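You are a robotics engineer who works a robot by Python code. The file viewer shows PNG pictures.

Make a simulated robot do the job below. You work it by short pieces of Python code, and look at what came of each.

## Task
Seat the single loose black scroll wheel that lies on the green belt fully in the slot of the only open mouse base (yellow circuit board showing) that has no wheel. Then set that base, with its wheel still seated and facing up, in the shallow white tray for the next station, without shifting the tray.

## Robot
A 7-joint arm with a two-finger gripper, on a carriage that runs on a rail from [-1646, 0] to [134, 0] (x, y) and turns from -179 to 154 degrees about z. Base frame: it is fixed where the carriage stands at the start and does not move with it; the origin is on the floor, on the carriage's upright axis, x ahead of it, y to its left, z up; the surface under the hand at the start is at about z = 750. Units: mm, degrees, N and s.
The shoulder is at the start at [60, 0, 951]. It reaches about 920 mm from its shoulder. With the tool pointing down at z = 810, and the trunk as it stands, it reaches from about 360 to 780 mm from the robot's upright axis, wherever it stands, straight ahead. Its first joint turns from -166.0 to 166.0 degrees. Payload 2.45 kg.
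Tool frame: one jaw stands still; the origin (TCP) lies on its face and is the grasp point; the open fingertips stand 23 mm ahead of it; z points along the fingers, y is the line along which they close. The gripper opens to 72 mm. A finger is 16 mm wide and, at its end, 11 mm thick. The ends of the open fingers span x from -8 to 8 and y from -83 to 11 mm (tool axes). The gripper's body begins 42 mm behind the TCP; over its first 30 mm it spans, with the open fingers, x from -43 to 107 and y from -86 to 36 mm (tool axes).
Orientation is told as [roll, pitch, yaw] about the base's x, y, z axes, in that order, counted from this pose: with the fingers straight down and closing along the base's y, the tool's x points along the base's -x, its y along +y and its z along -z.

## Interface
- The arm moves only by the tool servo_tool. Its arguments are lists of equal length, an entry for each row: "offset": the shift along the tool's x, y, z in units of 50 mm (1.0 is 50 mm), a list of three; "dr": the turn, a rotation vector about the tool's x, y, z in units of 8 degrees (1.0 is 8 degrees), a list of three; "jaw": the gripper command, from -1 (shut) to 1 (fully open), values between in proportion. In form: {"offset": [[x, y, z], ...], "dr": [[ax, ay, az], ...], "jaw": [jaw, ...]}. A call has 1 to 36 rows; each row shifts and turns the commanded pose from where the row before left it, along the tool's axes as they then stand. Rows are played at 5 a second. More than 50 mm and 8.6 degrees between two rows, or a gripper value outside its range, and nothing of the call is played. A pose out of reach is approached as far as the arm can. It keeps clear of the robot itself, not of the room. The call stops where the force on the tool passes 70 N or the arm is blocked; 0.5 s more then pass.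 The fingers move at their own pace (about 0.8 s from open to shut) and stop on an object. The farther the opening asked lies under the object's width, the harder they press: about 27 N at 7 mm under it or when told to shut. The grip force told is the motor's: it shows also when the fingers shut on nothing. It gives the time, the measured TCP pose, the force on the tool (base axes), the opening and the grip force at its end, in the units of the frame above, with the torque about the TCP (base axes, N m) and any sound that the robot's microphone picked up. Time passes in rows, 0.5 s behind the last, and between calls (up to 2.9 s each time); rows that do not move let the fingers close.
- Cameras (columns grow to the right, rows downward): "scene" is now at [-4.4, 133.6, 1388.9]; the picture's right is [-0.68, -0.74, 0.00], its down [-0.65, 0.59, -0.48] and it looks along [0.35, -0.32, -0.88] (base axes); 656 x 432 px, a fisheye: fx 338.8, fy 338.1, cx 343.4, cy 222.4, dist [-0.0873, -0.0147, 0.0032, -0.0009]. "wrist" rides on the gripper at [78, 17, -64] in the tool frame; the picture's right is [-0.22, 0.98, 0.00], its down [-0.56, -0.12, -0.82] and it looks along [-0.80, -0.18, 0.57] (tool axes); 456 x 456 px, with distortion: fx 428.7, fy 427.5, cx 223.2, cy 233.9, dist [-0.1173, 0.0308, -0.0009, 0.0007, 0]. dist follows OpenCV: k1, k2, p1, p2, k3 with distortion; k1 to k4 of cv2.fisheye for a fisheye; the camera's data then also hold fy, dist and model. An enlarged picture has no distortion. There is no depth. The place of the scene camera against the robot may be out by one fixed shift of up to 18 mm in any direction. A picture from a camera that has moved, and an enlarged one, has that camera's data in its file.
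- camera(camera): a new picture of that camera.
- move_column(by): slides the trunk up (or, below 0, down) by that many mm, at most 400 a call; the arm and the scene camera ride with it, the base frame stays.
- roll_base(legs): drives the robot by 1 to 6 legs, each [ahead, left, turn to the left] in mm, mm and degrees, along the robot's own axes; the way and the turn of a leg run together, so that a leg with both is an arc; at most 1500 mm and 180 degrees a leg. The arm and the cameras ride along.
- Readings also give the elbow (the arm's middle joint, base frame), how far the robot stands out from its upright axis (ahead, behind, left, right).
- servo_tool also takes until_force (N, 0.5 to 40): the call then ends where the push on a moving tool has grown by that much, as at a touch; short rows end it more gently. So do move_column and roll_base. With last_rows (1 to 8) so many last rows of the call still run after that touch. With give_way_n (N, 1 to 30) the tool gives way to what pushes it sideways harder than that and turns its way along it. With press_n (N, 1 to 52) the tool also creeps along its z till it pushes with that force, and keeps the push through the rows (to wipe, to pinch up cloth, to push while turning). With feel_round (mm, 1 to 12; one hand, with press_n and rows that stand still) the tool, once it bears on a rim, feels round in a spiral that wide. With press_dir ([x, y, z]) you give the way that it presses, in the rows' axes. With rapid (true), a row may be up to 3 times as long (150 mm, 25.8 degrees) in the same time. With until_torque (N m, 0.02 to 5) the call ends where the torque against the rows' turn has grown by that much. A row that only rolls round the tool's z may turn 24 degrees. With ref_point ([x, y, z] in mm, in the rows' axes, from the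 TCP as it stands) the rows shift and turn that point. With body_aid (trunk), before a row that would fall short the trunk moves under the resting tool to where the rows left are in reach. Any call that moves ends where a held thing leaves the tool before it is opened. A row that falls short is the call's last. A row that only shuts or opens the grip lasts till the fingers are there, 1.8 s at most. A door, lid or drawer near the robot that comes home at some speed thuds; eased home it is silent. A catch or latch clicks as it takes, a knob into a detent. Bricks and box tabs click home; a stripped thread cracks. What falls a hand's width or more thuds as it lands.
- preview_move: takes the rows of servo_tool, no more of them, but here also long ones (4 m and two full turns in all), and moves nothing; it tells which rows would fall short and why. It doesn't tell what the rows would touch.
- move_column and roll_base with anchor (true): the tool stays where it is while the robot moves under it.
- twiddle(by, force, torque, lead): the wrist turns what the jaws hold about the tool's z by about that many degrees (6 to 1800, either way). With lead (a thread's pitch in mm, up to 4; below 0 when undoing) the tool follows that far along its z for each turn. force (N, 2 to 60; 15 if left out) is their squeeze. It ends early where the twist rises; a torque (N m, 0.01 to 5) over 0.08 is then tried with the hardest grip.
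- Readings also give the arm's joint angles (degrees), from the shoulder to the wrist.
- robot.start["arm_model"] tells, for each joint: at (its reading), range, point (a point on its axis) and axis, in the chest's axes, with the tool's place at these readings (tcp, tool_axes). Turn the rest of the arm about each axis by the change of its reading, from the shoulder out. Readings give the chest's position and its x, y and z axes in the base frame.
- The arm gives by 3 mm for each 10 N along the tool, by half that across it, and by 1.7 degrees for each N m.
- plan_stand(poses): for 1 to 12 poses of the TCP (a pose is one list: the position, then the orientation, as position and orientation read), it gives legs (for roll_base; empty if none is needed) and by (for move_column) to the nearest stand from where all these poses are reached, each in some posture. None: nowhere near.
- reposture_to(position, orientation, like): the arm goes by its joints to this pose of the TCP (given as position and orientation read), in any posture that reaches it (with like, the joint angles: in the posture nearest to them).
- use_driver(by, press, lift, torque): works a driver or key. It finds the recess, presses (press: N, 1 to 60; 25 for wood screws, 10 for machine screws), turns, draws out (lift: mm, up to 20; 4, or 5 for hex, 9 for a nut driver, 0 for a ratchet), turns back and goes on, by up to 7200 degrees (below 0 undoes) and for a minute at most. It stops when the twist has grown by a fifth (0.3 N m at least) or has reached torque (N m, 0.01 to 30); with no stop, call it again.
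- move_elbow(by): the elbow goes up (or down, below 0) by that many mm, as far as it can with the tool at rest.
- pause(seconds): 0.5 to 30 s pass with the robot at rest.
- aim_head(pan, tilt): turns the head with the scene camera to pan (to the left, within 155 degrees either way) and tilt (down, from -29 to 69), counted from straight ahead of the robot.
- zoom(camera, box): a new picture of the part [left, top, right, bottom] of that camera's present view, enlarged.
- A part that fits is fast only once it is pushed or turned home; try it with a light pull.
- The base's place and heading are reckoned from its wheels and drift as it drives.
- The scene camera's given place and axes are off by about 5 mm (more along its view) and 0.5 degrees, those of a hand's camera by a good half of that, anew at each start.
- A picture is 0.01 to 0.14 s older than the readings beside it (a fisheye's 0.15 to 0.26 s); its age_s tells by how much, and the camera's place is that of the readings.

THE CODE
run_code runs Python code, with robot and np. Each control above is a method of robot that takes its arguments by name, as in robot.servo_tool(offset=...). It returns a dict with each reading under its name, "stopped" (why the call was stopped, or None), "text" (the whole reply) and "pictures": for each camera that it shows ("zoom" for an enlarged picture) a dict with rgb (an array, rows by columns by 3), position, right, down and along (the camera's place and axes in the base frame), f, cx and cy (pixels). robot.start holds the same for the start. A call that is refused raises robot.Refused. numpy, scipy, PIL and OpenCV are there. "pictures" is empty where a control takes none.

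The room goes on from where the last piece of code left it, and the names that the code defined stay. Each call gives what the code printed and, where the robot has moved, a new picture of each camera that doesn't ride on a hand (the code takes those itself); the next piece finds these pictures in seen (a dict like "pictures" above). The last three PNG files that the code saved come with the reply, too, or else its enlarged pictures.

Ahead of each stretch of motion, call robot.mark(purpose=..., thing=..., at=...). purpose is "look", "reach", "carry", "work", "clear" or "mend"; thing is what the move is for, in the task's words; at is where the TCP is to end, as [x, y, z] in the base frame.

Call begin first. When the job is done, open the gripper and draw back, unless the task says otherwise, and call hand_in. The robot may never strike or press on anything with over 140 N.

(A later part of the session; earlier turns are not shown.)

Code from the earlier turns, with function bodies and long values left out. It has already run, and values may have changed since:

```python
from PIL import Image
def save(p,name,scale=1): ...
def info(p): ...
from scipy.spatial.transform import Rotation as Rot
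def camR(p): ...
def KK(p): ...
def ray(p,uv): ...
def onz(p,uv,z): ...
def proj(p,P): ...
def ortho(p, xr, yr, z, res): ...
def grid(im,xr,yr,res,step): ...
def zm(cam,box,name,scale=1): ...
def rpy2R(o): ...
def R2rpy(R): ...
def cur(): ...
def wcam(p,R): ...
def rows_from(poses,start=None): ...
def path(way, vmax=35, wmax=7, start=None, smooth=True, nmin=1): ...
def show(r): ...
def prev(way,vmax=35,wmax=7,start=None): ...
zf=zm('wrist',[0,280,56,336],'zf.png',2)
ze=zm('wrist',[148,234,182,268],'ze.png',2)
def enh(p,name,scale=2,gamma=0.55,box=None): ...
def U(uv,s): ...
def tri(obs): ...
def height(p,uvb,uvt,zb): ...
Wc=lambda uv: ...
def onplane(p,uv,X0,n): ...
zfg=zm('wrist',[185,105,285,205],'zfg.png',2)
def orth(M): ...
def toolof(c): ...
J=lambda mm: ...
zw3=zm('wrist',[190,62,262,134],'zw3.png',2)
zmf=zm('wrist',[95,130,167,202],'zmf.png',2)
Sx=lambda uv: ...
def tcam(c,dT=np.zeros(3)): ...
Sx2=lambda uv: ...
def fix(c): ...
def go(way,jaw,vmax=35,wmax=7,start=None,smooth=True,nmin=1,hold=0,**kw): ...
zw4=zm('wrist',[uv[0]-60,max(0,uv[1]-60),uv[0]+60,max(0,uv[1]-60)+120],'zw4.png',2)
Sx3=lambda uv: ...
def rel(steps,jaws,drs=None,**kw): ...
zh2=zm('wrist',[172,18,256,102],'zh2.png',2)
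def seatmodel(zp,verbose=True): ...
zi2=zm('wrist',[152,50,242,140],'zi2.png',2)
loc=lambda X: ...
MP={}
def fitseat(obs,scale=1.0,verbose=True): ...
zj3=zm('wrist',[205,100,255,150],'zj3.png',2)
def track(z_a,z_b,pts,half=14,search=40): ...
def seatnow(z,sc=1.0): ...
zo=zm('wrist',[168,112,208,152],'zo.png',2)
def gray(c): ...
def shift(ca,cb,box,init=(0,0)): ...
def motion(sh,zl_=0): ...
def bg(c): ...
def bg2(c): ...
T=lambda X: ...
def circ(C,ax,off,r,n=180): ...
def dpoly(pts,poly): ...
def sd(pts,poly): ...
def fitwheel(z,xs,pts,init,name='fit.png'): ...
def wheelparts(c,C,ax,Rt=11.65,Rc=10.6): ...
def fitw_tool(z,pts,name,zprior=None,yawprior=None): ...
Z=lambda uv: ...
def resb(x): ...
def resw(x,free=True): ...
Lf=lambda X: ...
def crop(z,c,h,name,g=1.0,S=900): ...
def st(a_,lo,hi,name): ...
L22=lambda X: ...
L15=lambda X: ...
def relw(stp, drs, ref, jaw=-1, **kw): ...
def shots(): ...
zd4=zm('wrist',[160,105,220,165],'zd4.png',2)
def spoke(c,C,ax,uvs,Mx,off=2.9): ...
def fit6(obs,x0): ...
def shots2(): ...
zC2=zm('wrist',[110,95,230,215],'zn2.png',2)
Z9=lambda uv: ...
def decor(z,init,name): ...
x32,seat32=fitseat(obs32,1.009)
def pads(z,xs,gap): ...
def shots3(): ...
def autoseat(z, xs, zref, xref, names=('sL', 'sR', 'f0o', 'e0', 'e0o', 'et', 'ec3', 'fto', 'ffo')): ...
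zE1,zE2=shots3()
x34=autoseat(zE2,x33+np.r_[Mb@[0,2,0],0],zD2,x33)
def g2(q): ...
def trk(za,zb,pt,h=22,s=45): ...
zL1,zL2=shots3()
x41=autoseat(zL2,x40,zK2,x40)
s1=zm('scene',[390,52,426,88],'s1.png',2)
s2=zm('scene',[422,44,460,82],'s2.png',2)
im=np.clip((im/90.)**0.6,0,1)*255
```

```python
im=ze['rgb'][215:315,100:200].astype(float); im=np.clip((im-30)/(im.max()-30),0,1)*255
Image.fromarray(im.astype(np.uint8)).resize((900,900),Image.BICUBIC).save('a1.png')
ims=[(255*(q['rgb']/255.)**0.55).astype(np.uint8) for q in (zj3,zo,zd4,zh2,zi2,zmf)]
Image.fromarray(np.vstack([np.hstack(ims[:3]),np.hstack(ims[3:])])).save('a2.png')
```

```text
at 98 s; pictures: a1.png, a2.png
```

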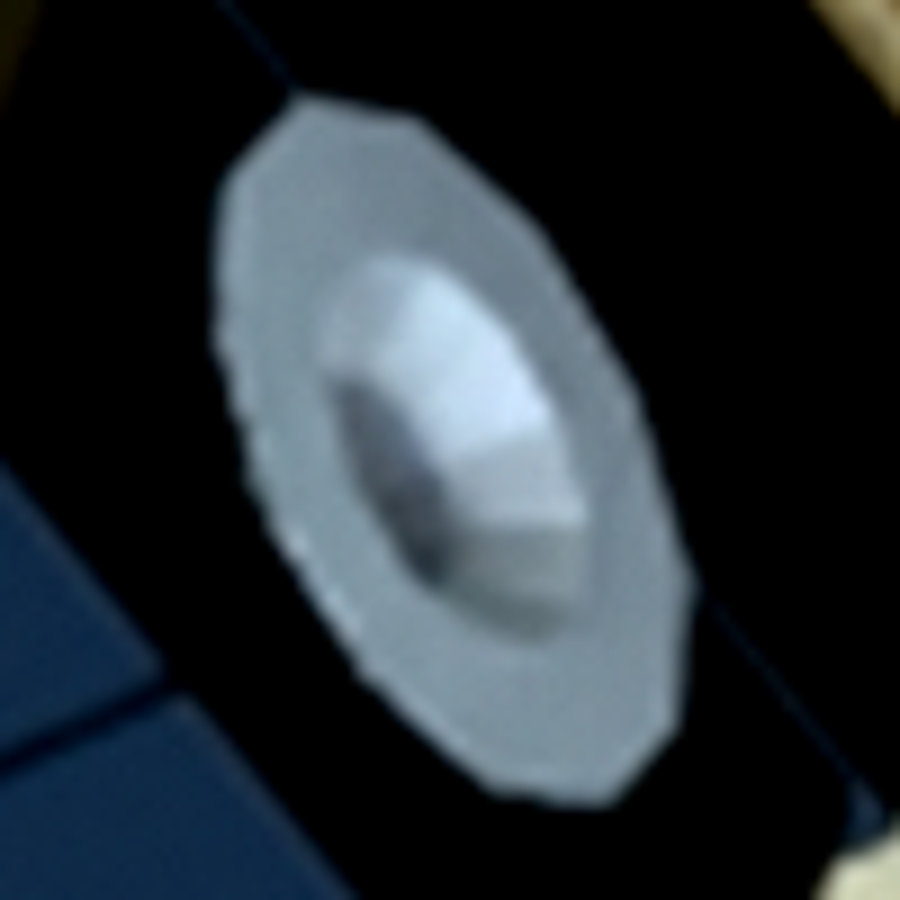

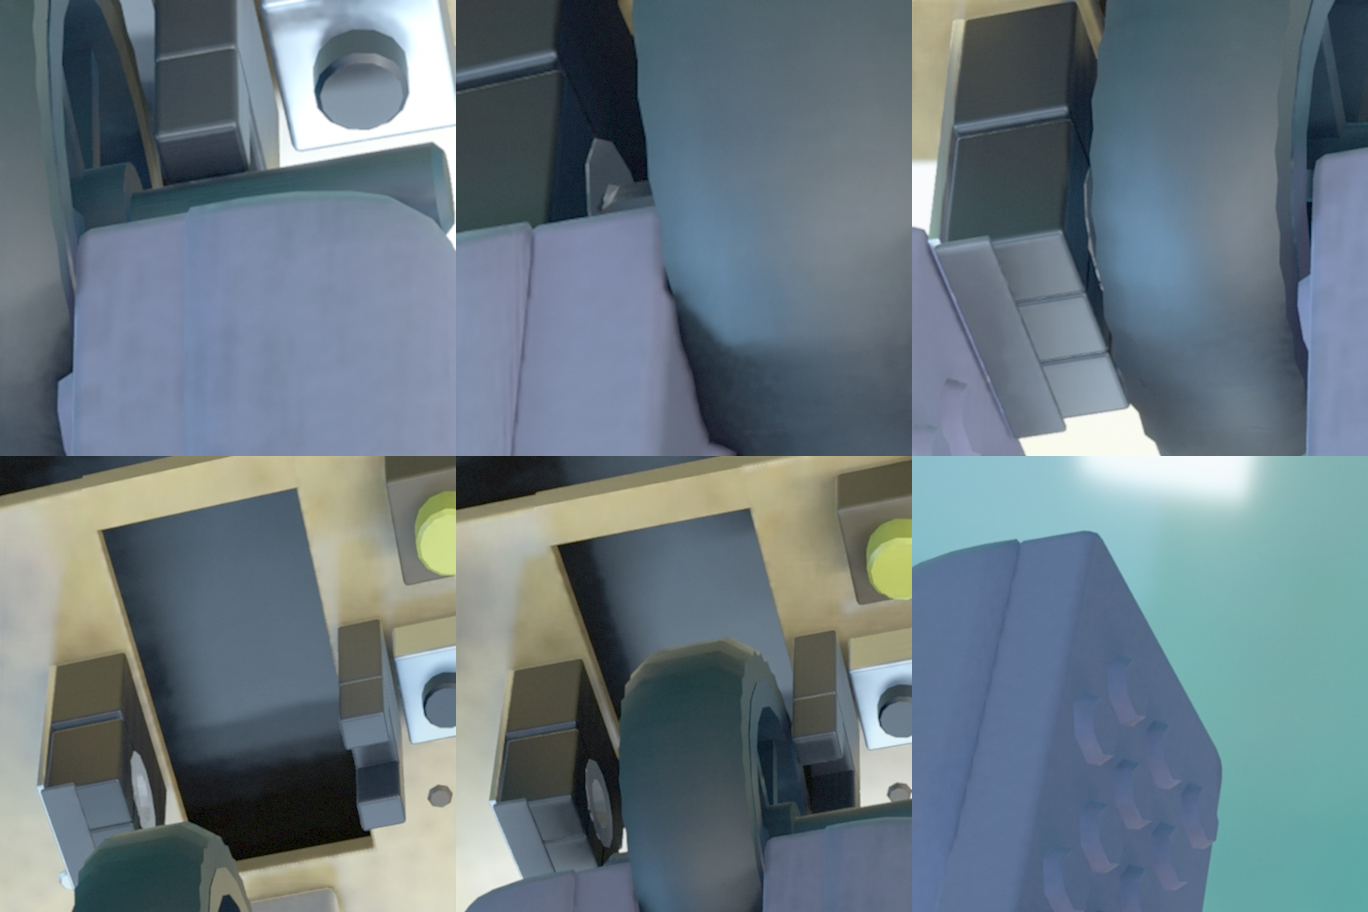

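```python
r,c=relw([[0,-0.5,0.5],[0,-0.5,0.6],[0,-0.3,0.6],[0,-0.2,0.6],[0,-0.1,0.5],[0,-0.1,0.4],[0,-0.1,0.4],[0,0,0.4],[0,0,0.5],[0,0,0.5]],[[0,0,0]]*10,[0,0,23.4],jaw=J(28))
zM1,zM2=shots3()
x42=autoseat(zM2,x41,zL2,x41); print(x42); pads(zM2,x42,r['finger_gap']+0.7)
print('state C'); print(x32); pads(zC2,x32,24.4+0.7)
```

```text
10 rows; t: 100.2 | position: [541.8, -414.9, 794.4] | orientation: [2.8, 0.3, 12.2] | ft_force: [0.1, 0.4, 1.4] | torque: [0.03, 0.02, 0.03] | finger_gap: 28.3 | grip_force: 0.0 | joint angles: [40.2, 57.0, -1.8, 69.9, -14.2, 65.0, -73.1] | elbow: [332.2, -234.7, 1136.3] | joints allow a turn about the tool's z of: [330.0, -120.0]
tool [ 541.83 -414.56  793.86] [ 2.65  0.38 12.17]
zn.png f 1108.3 (456, 456, 3)
zn2.png f 1581.1 (456, 456, 3)
scale 1.009 pose [ 543.22 -422.64  760.22   11.87] seat in tool [-0.14 -9.38 25.81] rms px 0.37
9 points
[ 543.22 -422.64  760.22   11.87]
(7.5, 0.6, 23.4) [-7.37  9.84 10.34]
(-7.5, 0.6, 23.4) [ 7.63  9.91 10.24]
(0, -29.4, 23.4) [  0.28 -20.09   8.9 ]
state C
[ 542.94 -423.75  759.17   12.2 ]
(7.5, 0.6, 23.4) [-6.   14.64  4.01]
(-7.5, 0.6, 23.4) [ 9.   14.65  4.06]
(0, -25.499999999999996, 23.4) [  1.51 -11.43   2.83]
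at 100 s; pictures: scene, zn.png, zn2.png
```

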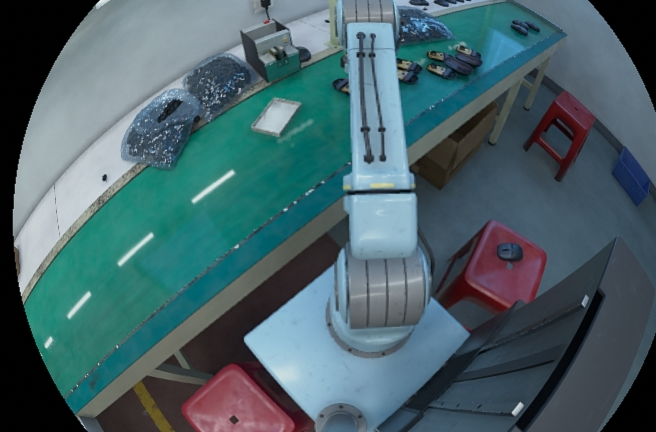

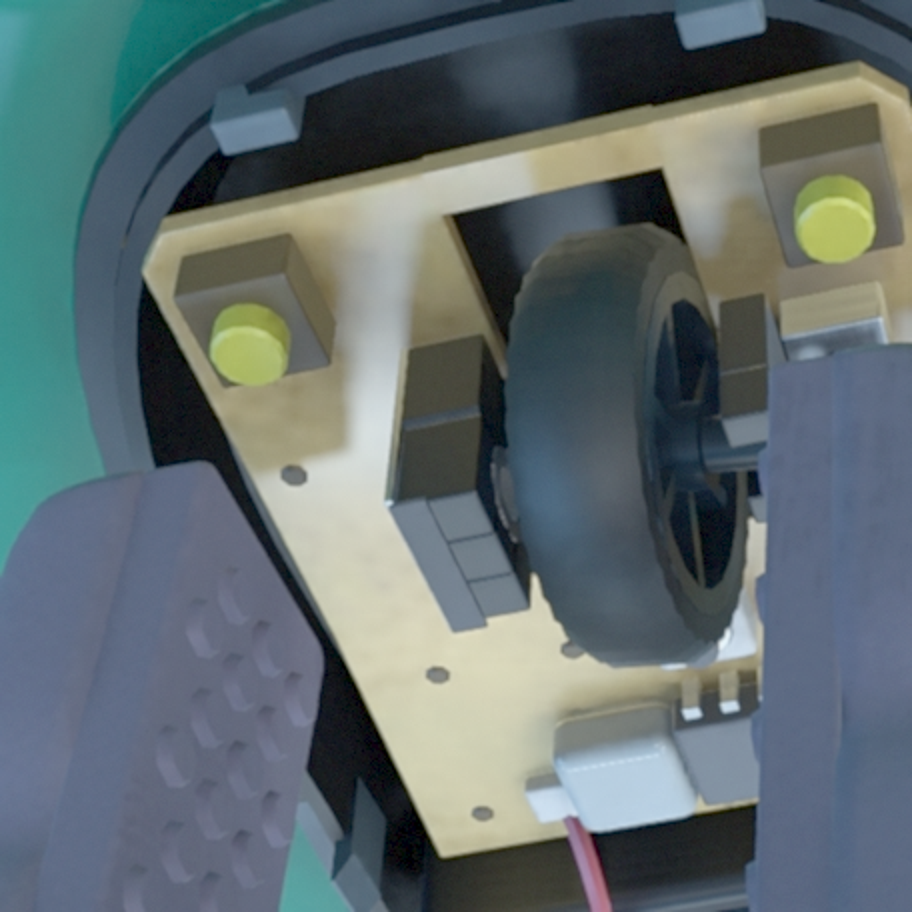

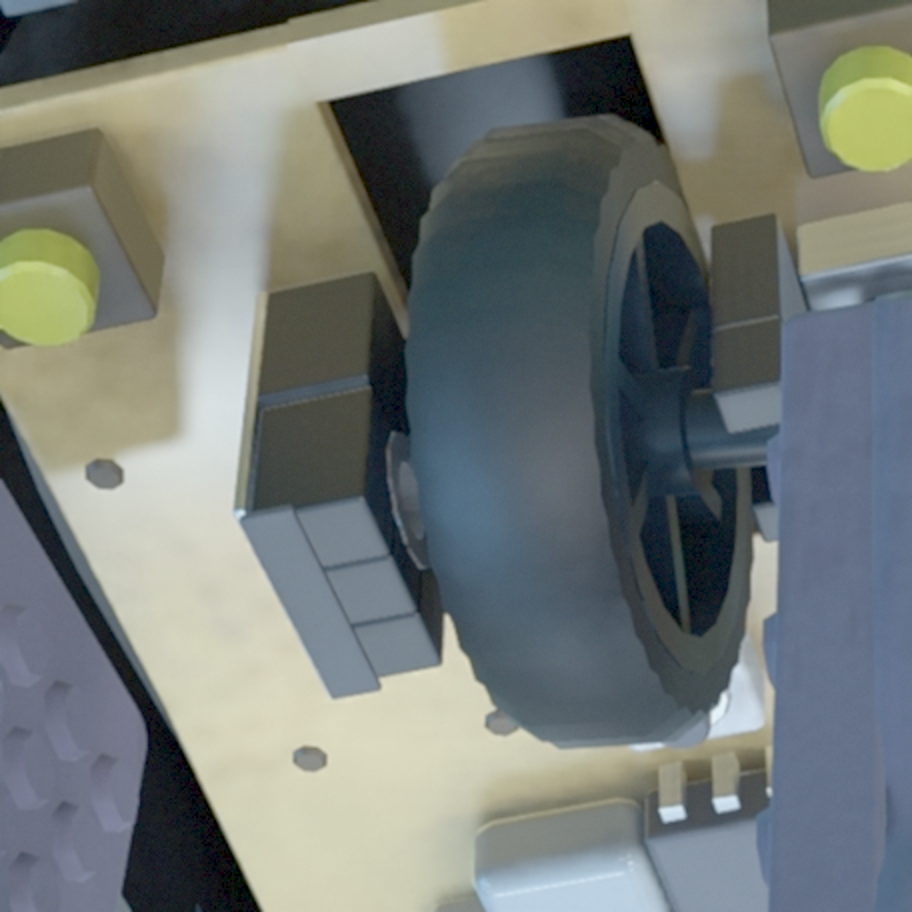

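```python
pts={'tyre':[(428,205),(412,270),(407,350),(412,450),(428,560),(455,640),(485,697),(520,730),(565,746),(630,745),(690,730),(730,690),(748,620),(610,114),(550,121),(490,132),(660,148),(455,160)],
     'rin':[(662,222),(632,255),(619,340),(623,450),(640,550),(665,610),(697,635),(722,605),(735,530),(695,255)],
     'rout':[(655,181),(622,225),(607,340),(612,460),(630,560),(660,640),(698,670),(730,640),(748,550),(690,215)],
     'axle':[(700,392),(710,470),(760,466)]}
w=fitwheel(zM2,x42,pts,[0.3,0.8,6.5,0.1,8],name='fitM.png')
pts={'tyre':[(297,222),(280,290),(272,370),(277,470),(293,570),(320,650),(350,708),(388,742),(435,760),(500,760),(565,748),(608,700),(626,630),(480,128),(420,133),(360,146),(535,165),(325,175)],
     'rin':[(532,236),(503,270),(489,350),(492,460),(510,560),(537,625),(568,650),(597,620),(611,540),(567,270)],
     'axle':[(570,406),(700,396),(770,392),(580,483),(700,473),(760,468)]}
w=fitwheel(zE2,x34,pts,[0.3,0.8,6.5,0.1,8],name='fitE.png')
```

```text
wheel in base [0.39 0.94 6.16 0.15 9.37] rms 0.91 stub tip [ 0.37 -6.57  4.94] axle tip [ 0.43 14.49  8.36] at fork [0.41 7.71 7.26]
wheel in tool [-0.24 -8.52 27.11] [-0.01  0.99 -0.11]
wheel in base [0.56 0.86 6.32 0.71 8.52] rms 0.91 stub tip [ 0.46 -6.66  5.21] axle tip [ 0.73 14.44  8.33] at fork [0.64 7.72 7.34]
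wheel in tool [  0.83 -13.24  26.31] [-0.03  0.99 -0.1 ]
at 100 s; pictures: fitM.png, fitE.png
```

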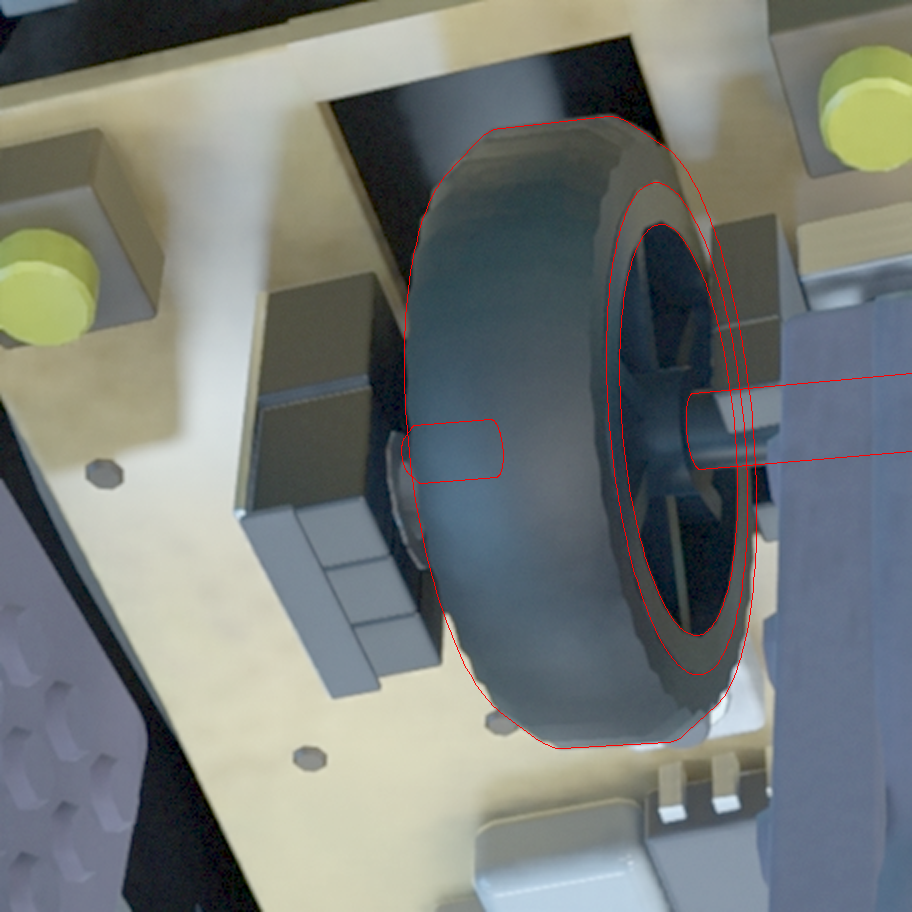

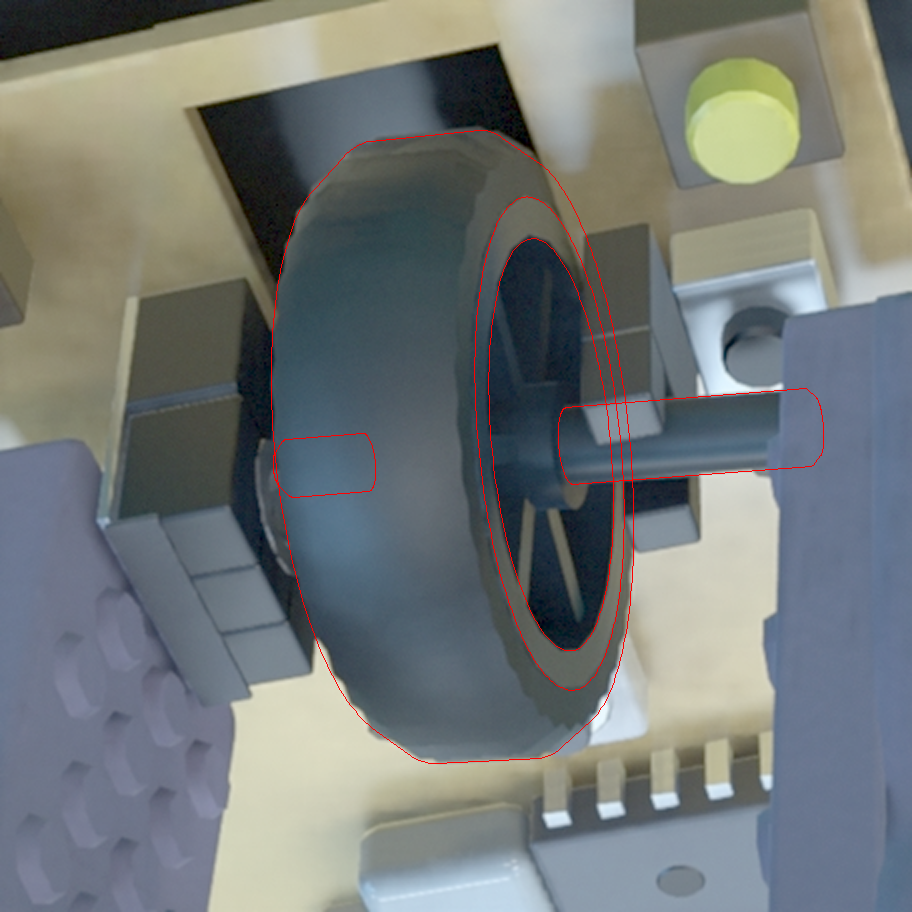

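```python
Mb=Rot.from_euler('z',x42[3],degrees=True).as_matrix()
robot.mark(purpose="mend",thing="scroll wheel: level its axle with the finger's edge",at=[541.0,-409.5,789.5])
r,c=relw([[0,0.6,0.7],[0,2.2,0.2],[0,2.2,0],[0,0.4,0],[0,0,0],[0,0,0]],[[0,0,0]]*6,[0,0,23.4],jaw=[J(28)]*4+[J(23.9)]*2)
zN1,zN2=shots3()
x43=autoseat(zN2,x42,zE2,x34); print(x43); pads(zN2,x43,r['finger_gap']+0.7)
```

```text
6 rows; t: 101.9 | position: [541.1, -409.5, 795.5] | orientation: [2.8, 0.3, 12.2] | ft_force: [0.0, 0.2, -0.6] | mean force: [0.07, 0.18, -0.24] | torque: [0.03, -0.02, 0.04] | finger_gap: 23.9 | grip_force: 0.3 | joint angles: [39.9, 56.3, -1.8, 71.3, -14.0, 64.2, -72.6] | elbow: [334.2, -227.4, 1143.9] | joints allow a turn about the tool's z of: [330.0, -120.0]
tool [ 540.87 -409.81  793.7 ] [ 2.51  0.37 12.24]
zn.png f 1108.3 (456, 456, 3)
zn2.png f 1581.1 (456, 456, 3)
scale 1.009 pose [ 542.9  -421.43  758.71   11.26] seat in tool [ -0.   -12.97  27.03] rms px 0.33
9 points
[ 542.9  -421.43  758.71   11.26]
(7.5, 0.6, 23.4) [-7.4  13.29 11.68]
(-7.5, 0.6, 23.4) [ 7.6  13.55 11.59]
(0, -24.999999999999996, 23.4) [  0.53 -12.15  10.51]
at 103 s; pictures: scene, zn.png, zn2.png
```

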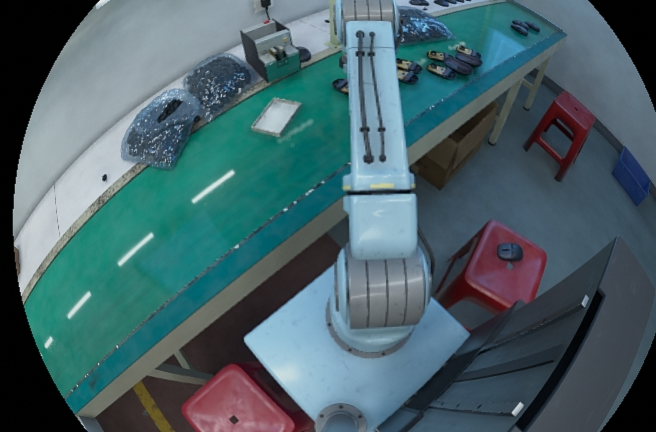

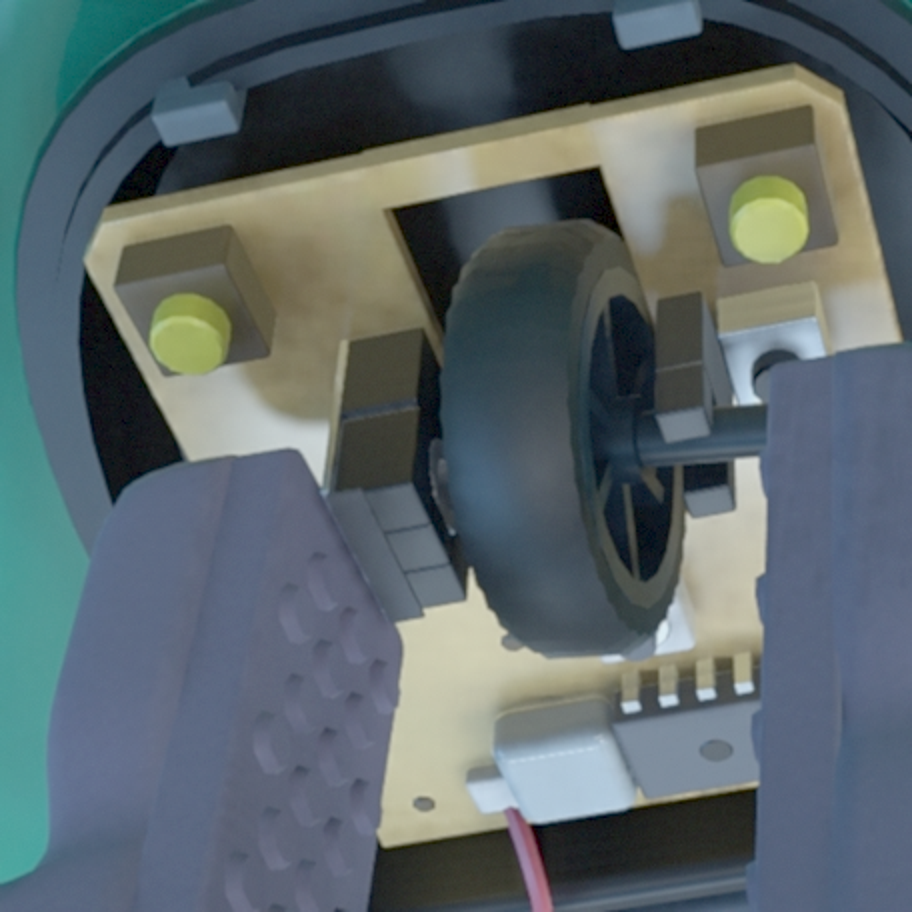

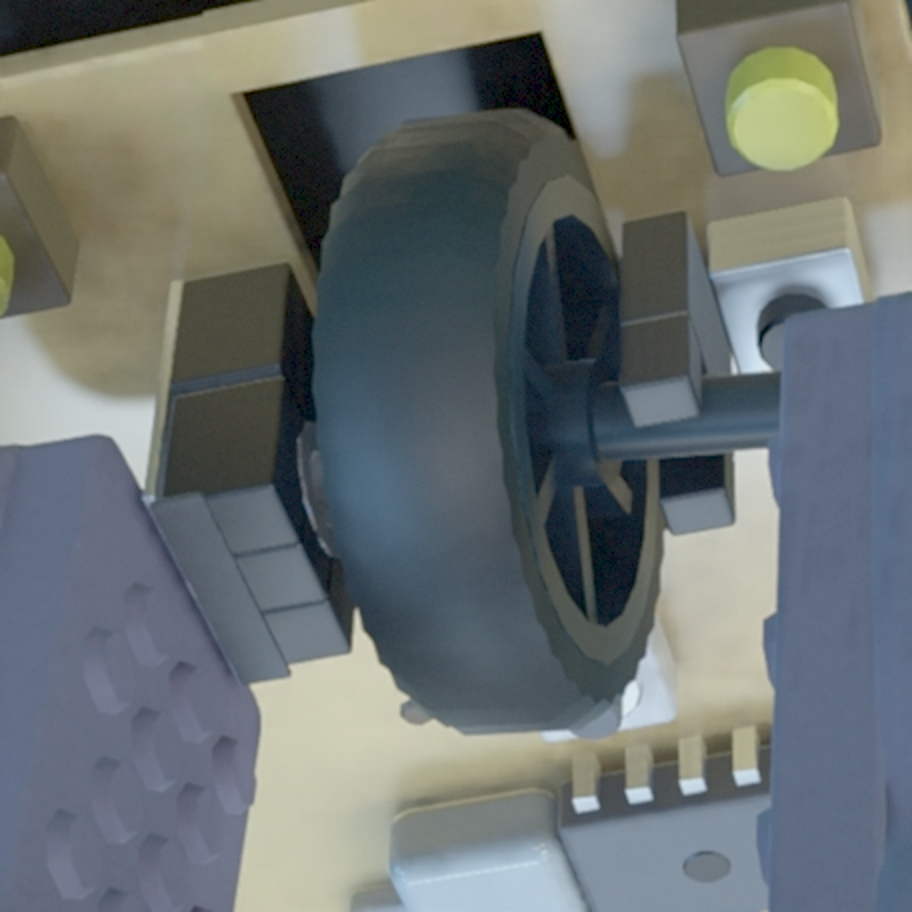

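```python
Mb=Rot.from_euler('z',x43[3],degrees=True).as_matrix()
r,c=relw([[0,0.5,-0.4],[0,0.5,-0.4],[0,0.1,-0.4],[0,0,0],[0,0,0]],[[0,0,0]]*5,[0,0,23.4],jaw=[J(29)]*3+[J(24.8)]*2)
zO1,zO2=shots3()
x44=autoseat(zO2,x43,zN2,x43); print(x44); pads(zO2,x44,r['finger_gap']+0.7)
```

```text
5 rows; t: 104.2 | position: [541.2, -408.0, 793.4] | orientation: [2.8, 0.3, 12.2] | ft_force: [0.4, 0.0, 0.4] | mean force: [0.34, -0.13, 0.03] | torque: [-0.01, 0.05, 0.03] | finger_gap: 24.3 | grip_force: 0.1 | joint angles: [39.8, 56.3, -1.7, 71.7, -13.8, 63.8, -72.3] | elbow: [334.2, -227.4, 1143.9] | joints allow a turn about the tool's z of: [330.0, -120.0]
tool [ 540.08 -407.73  793.71] [ 2.56  0.36 12.25]
zn.png f 1108.3 (456, 456, 3)
zn2.png f 1581.1 (456, 456, 3)
scale 1.009 pose [ 542.05 -420.31  760.26   10.83] seat in tool [  0.27 -13.85  25.44] rms px 0.18
8 points
[ 542.05 -420.31  760.26   10.83]
(7.5, 0.6, 23.4) [-7.26 14.18 10.15]
(-7.5, 0.6, 23.4) [ 7.73 14.56 10.06]
(0, -25.4, 23.4) [  0.88 -11.6    8.94]
at 104 s; pictures: scene, zn.png, zn2.png
```

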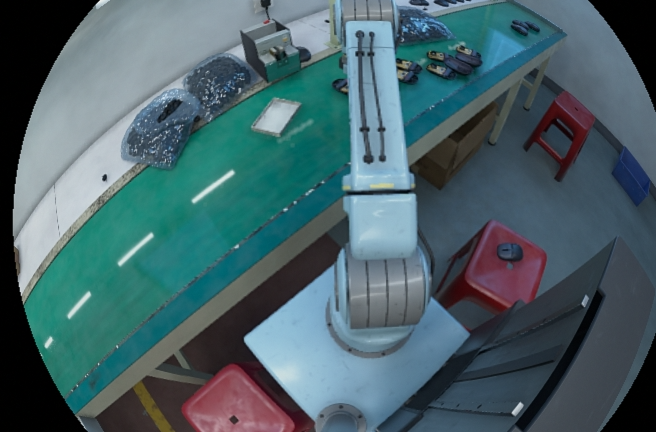

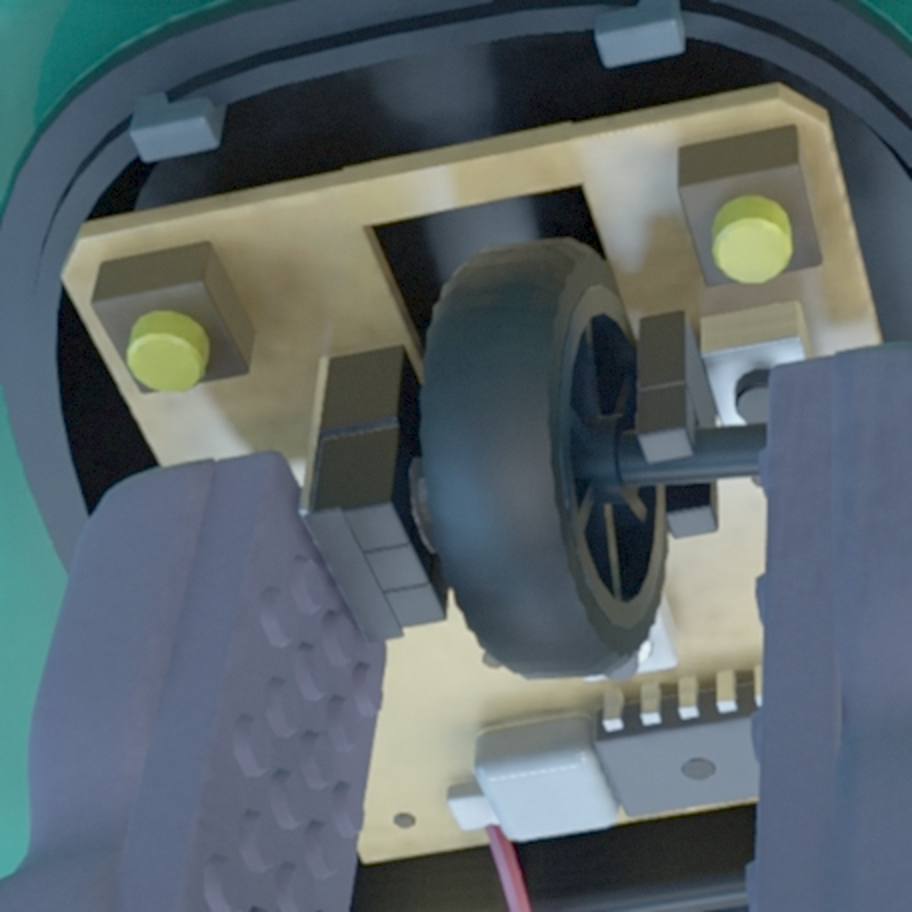

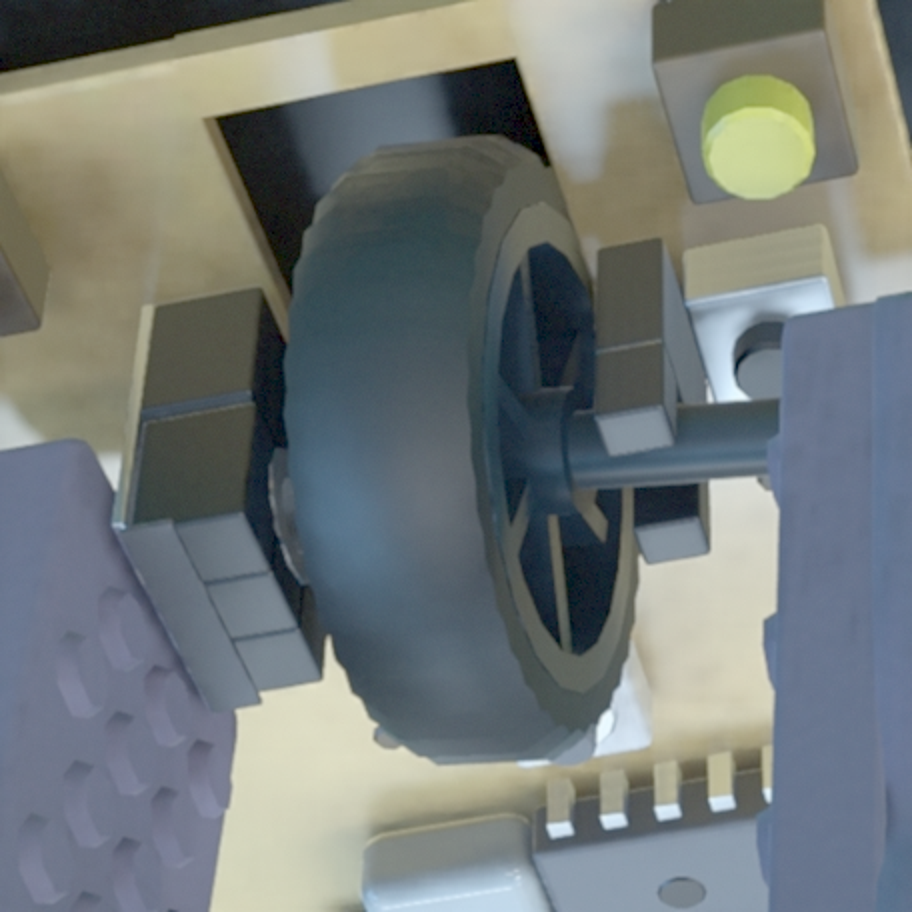

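```python
Mb=Rot.from_euler('z',x44[3],degrees=True).as_matrix()
r,c=relw([[0,0,-0.4]]*4,[[0,0,0]]*4,[0,0,23.4],jaw=J(24.8))
zP1,zP2=shots3()
x45=autoseat(zP2,x44,zO2,x44); print(x45); pads(zP2,x45,r['finger_gap']+0.7)
```

```text
4 rows; t: 105.2 | position: [540.7, -409.6, 791.8] | orientation: [2.8, 0.3, 12.2] | ft_force: [-0.7, -1.5, 0.5] | torque: [-0.02, -0.01, 0.0] | finger_gap: 24.3 | grip_force: 0.1 | joint angles: [39.8, 56.4, -1.7, 71.7, -13.8, 63.6, -72.3] | elbow: [336.8, -232.8, 1143.8] | joints allow a turn about the tool's z of: [330.0, -120.0]
tool [ 541.49 -407.94  791.21] [ 2.55  0.43 12.27]
zn.png f 1108.3 (456, 456, 3)
zn2.png f 1581.1 (456, 456, 3)
scale 1.009 pose [ 543.36 -420.56  759.46   10.94] seat in tool [  0.37 -13.78  23.75] rms px 0.15
9 points
[ 543.36 -420.56  759.46   10.94]
(7.5, 0.6, 23.4) [-7.15 14.2   8.46]
(-7.5, 0.6, 23.4) [ 7.85 14.55  8.34]
(0, -25.4, 23.4) [  0.94 -11.59   7.24]
at 105 s; pictures: scene, zn.png, zn2.png
```

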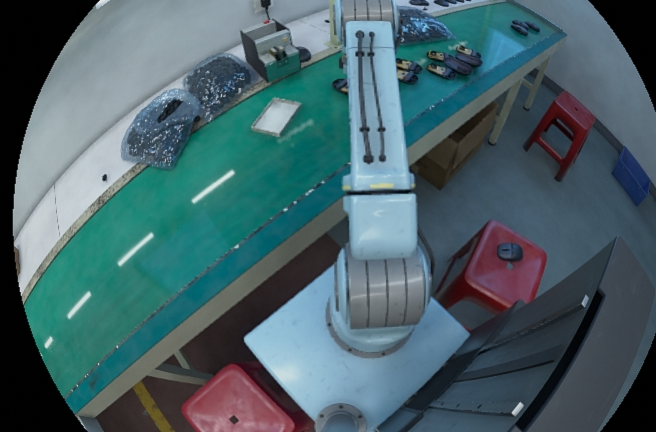

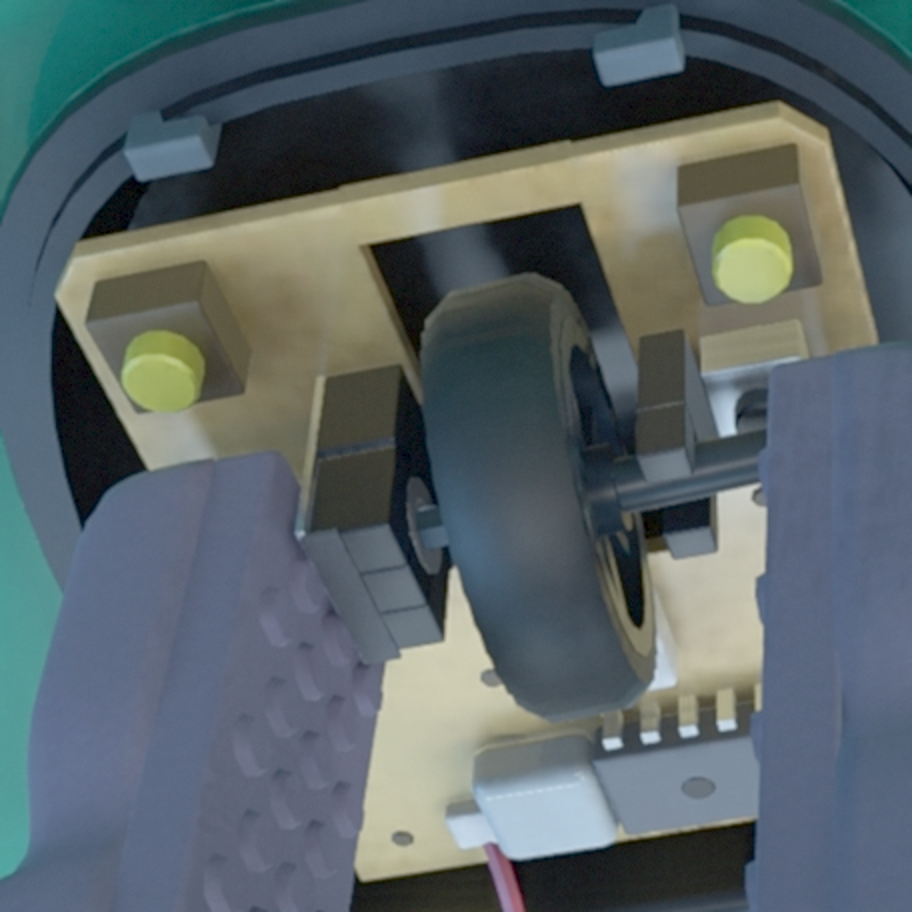

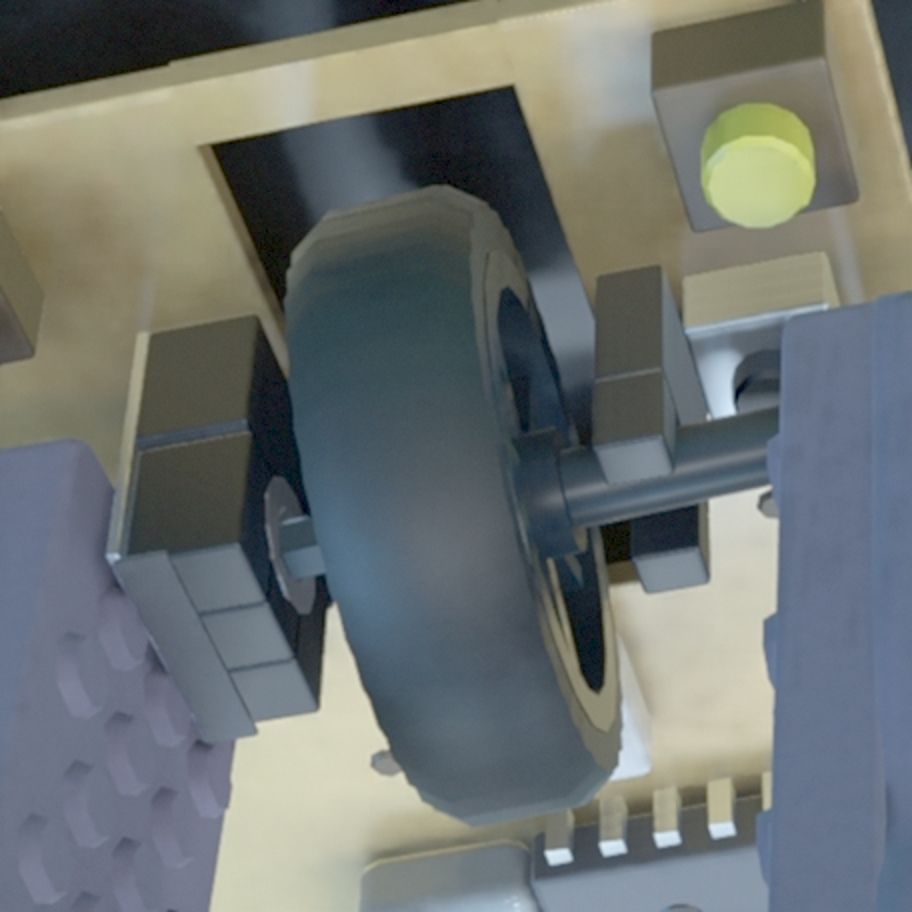

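```python
r,c=relw([[0,0,-0.55]]*5+[[0,0,0]]*2,[[0,0,0]]*7,[0,0,23.4],jaw=J(24.8))
zQ1,zQ2=shots3()
x46=autoseat(zQ2,x45,zP2,x45); print(x46); pads(zQ2,x46,r['finger_gap']+0.7)
```

```text
7 rows; t: 106.7 | position: [540.9, -408.5, 789.6] | orientation: [2.8, 0.3, 12.2] | ft_force: [0.6, -0.3, -1.0] | mean force: [0.32, 0.04, 0.22] | torque: [0.01, 0.03, 0.02] | finger_gap: 24.3 | grip_force: 0.6 | joint angles: [39.8, 56.7, -1.7, 71.6, -13.7, 63.4, -72.2] | elbow: [338.1, -230.5, 1145.3] | joints allow a turn about the tool's z of: [330.0, -120.0]
tool [ 539.99 -406.72  789.63] [ 2.62  0.34 12.21]
zn.png f 1108.3 (456, 456, 3)
zn2.png f 1581.1 (456, 456, 3)
scale 1.009 pose [ 541.89 -419.34  760.45   10.74] seat in tool [  0.37 -13.7   21.16] rms px 0.24
9 points
[ 541.89 -419.34  760.45   10.74]
(7.5, 0.6, 23.4) [-7.2  14.22  5.87]
(-7.5, 0.6, 23.4) [ 7.8  14.6   5.78]
(0, -25.4, 23.4) [  0.96 -11.55   4.64]
at 107 s; pictures: scene, zn.png, zn2.png
```

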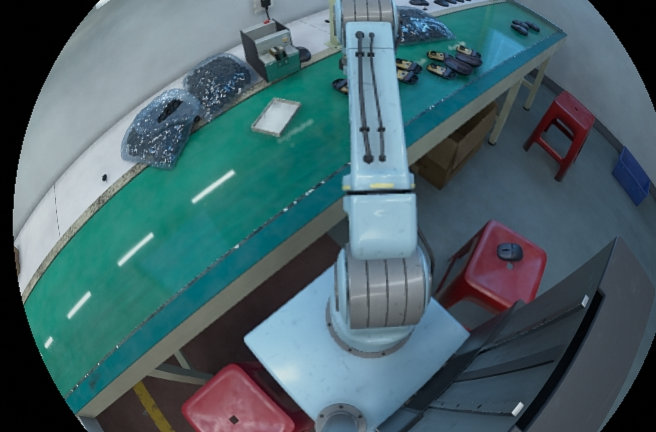

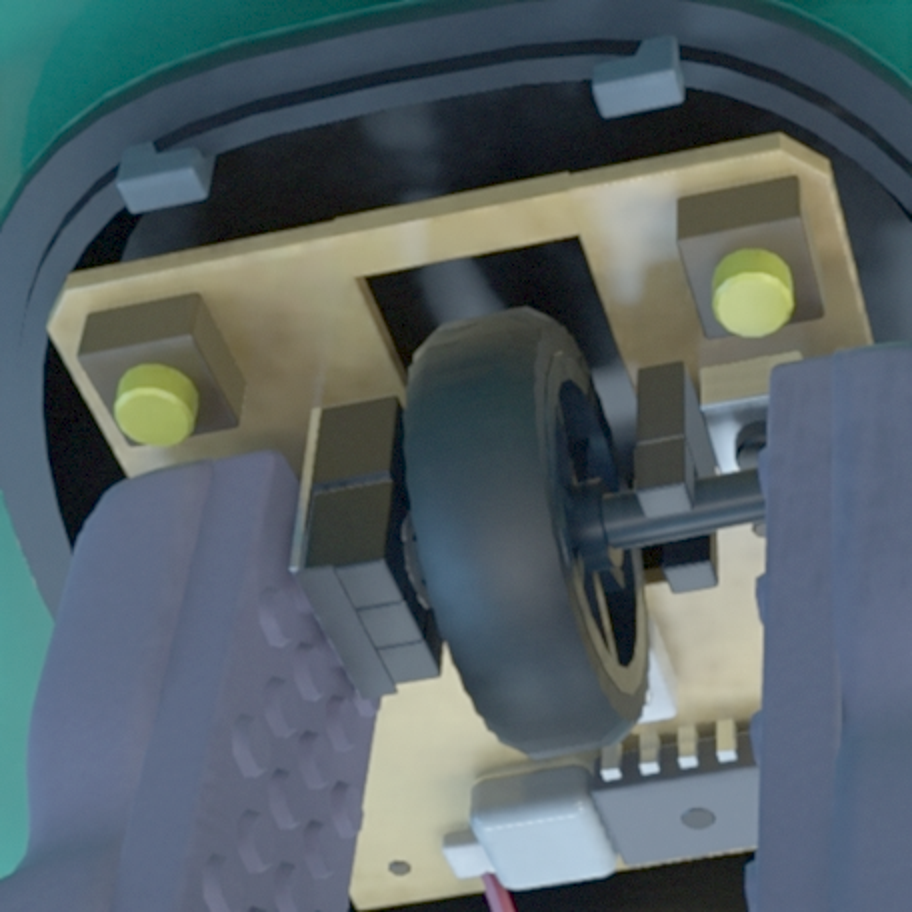

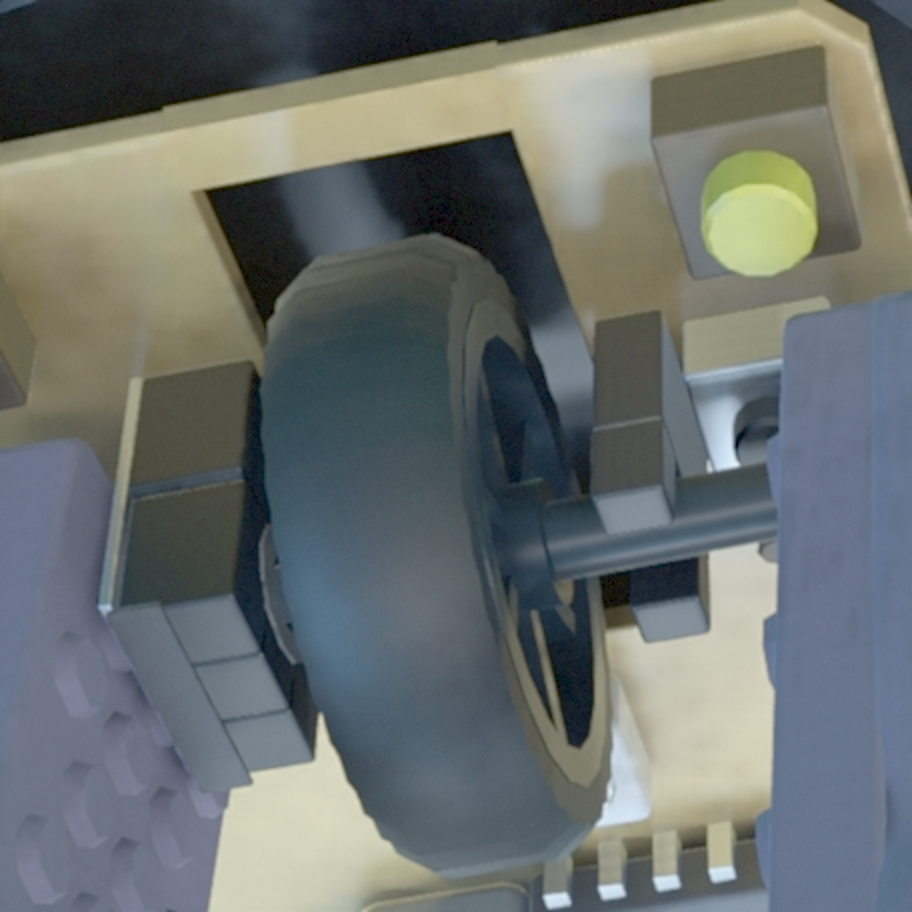

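```python
pts={'tyre':[(275,305),(263,370),(263,440),(272,540),(292,640),(318,720),(348,790),(380,840),(440,870),(500,869),(560,855),(598,822),(610,740),(432,233),(375,246),(320,257),(485,262)],
     'rin':[(497,337),(482,380),(487,460),(507,580),(535,680),(560,730),(580,747),(593,700),(590,620),(525,370),(552,440)],
     'axle':[(560,499),(700,475),(760,465),(570,579),(700,552),(760,540)]}
w=fitwheel(zQ2,x46,pts,[0.3,0.1,7.4,0.1,1],name='fitQ.png')
robot.mark(purpose="work",thing="scroll wheel: press it home into the encoder",at=[540.9,-408.5,789.6])
r,c=rel([[0,0,0]]*2,J(17.5))
zR1,zR2=shots3()
x47=autoseat(zR2,x46+np.r_[Mb@[0,(24.3-r['finger_gap']),0],0],zQ2,x46); print(x47); pads(zR2,x47,r['finger_gap']+0.7)
```

```text
wheel in base [ 0.69 -0.11  6.99 -0.15 -0.55] rms 0.98 stub tip [ 0.71 -7.71  7.07] axle tip [ 0.66 13.62  6.86] at fork [0.67 7.8  6.92]
wheel in tool [ -0.02 -13.86  21.57] [-0.02  1.    0.06]
2 rows; t: 112.1 | position: [540.9, -408.5, 789.6] | orientation: [2.8, 0.3, 12.2] | ft_force: [0.1, 0.1, -0.3] | mean force: [-0.11, -0.09, -0.25] | torque: [0.01, 0.01, 0.0] | finger_gap: 22.7 | grip_force: 12.4 | joint angles: [39.8, 56.7, -1.7, 71.6, -13.7, 63.4, -72.2] | elbow: [338.1, -230.5, 1145.3] | joints allow a turn about the tool's z of: [330.0, -120.0]
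tool [ 539.98 -406.77  789.61] [ 2.62  0.35 12.17]
zn.png f 1108.3 (456, 456, 3)
zn2.png f 1581.1 (456, 456, 3)
scale 1.009 pose [ 541.33 -417.87  760.52   11.27] seat in tool [  0.58 -12.1   21.15] rms px 0.77
8 points
[ 541.33 -417.87  760.52   11.27]
(7.5, 0.6, 23.4) [-6.82 12.7   5.79]
(-7.5, 0.6, 23.4) [ 8.17 12.93  5.7 ]
(0, -23.799999999999997, 23.4) [  1.05 -11.56   4.63]
at 112 s; pictures: scene, fitQ.png, zn.png, zn2.png
```

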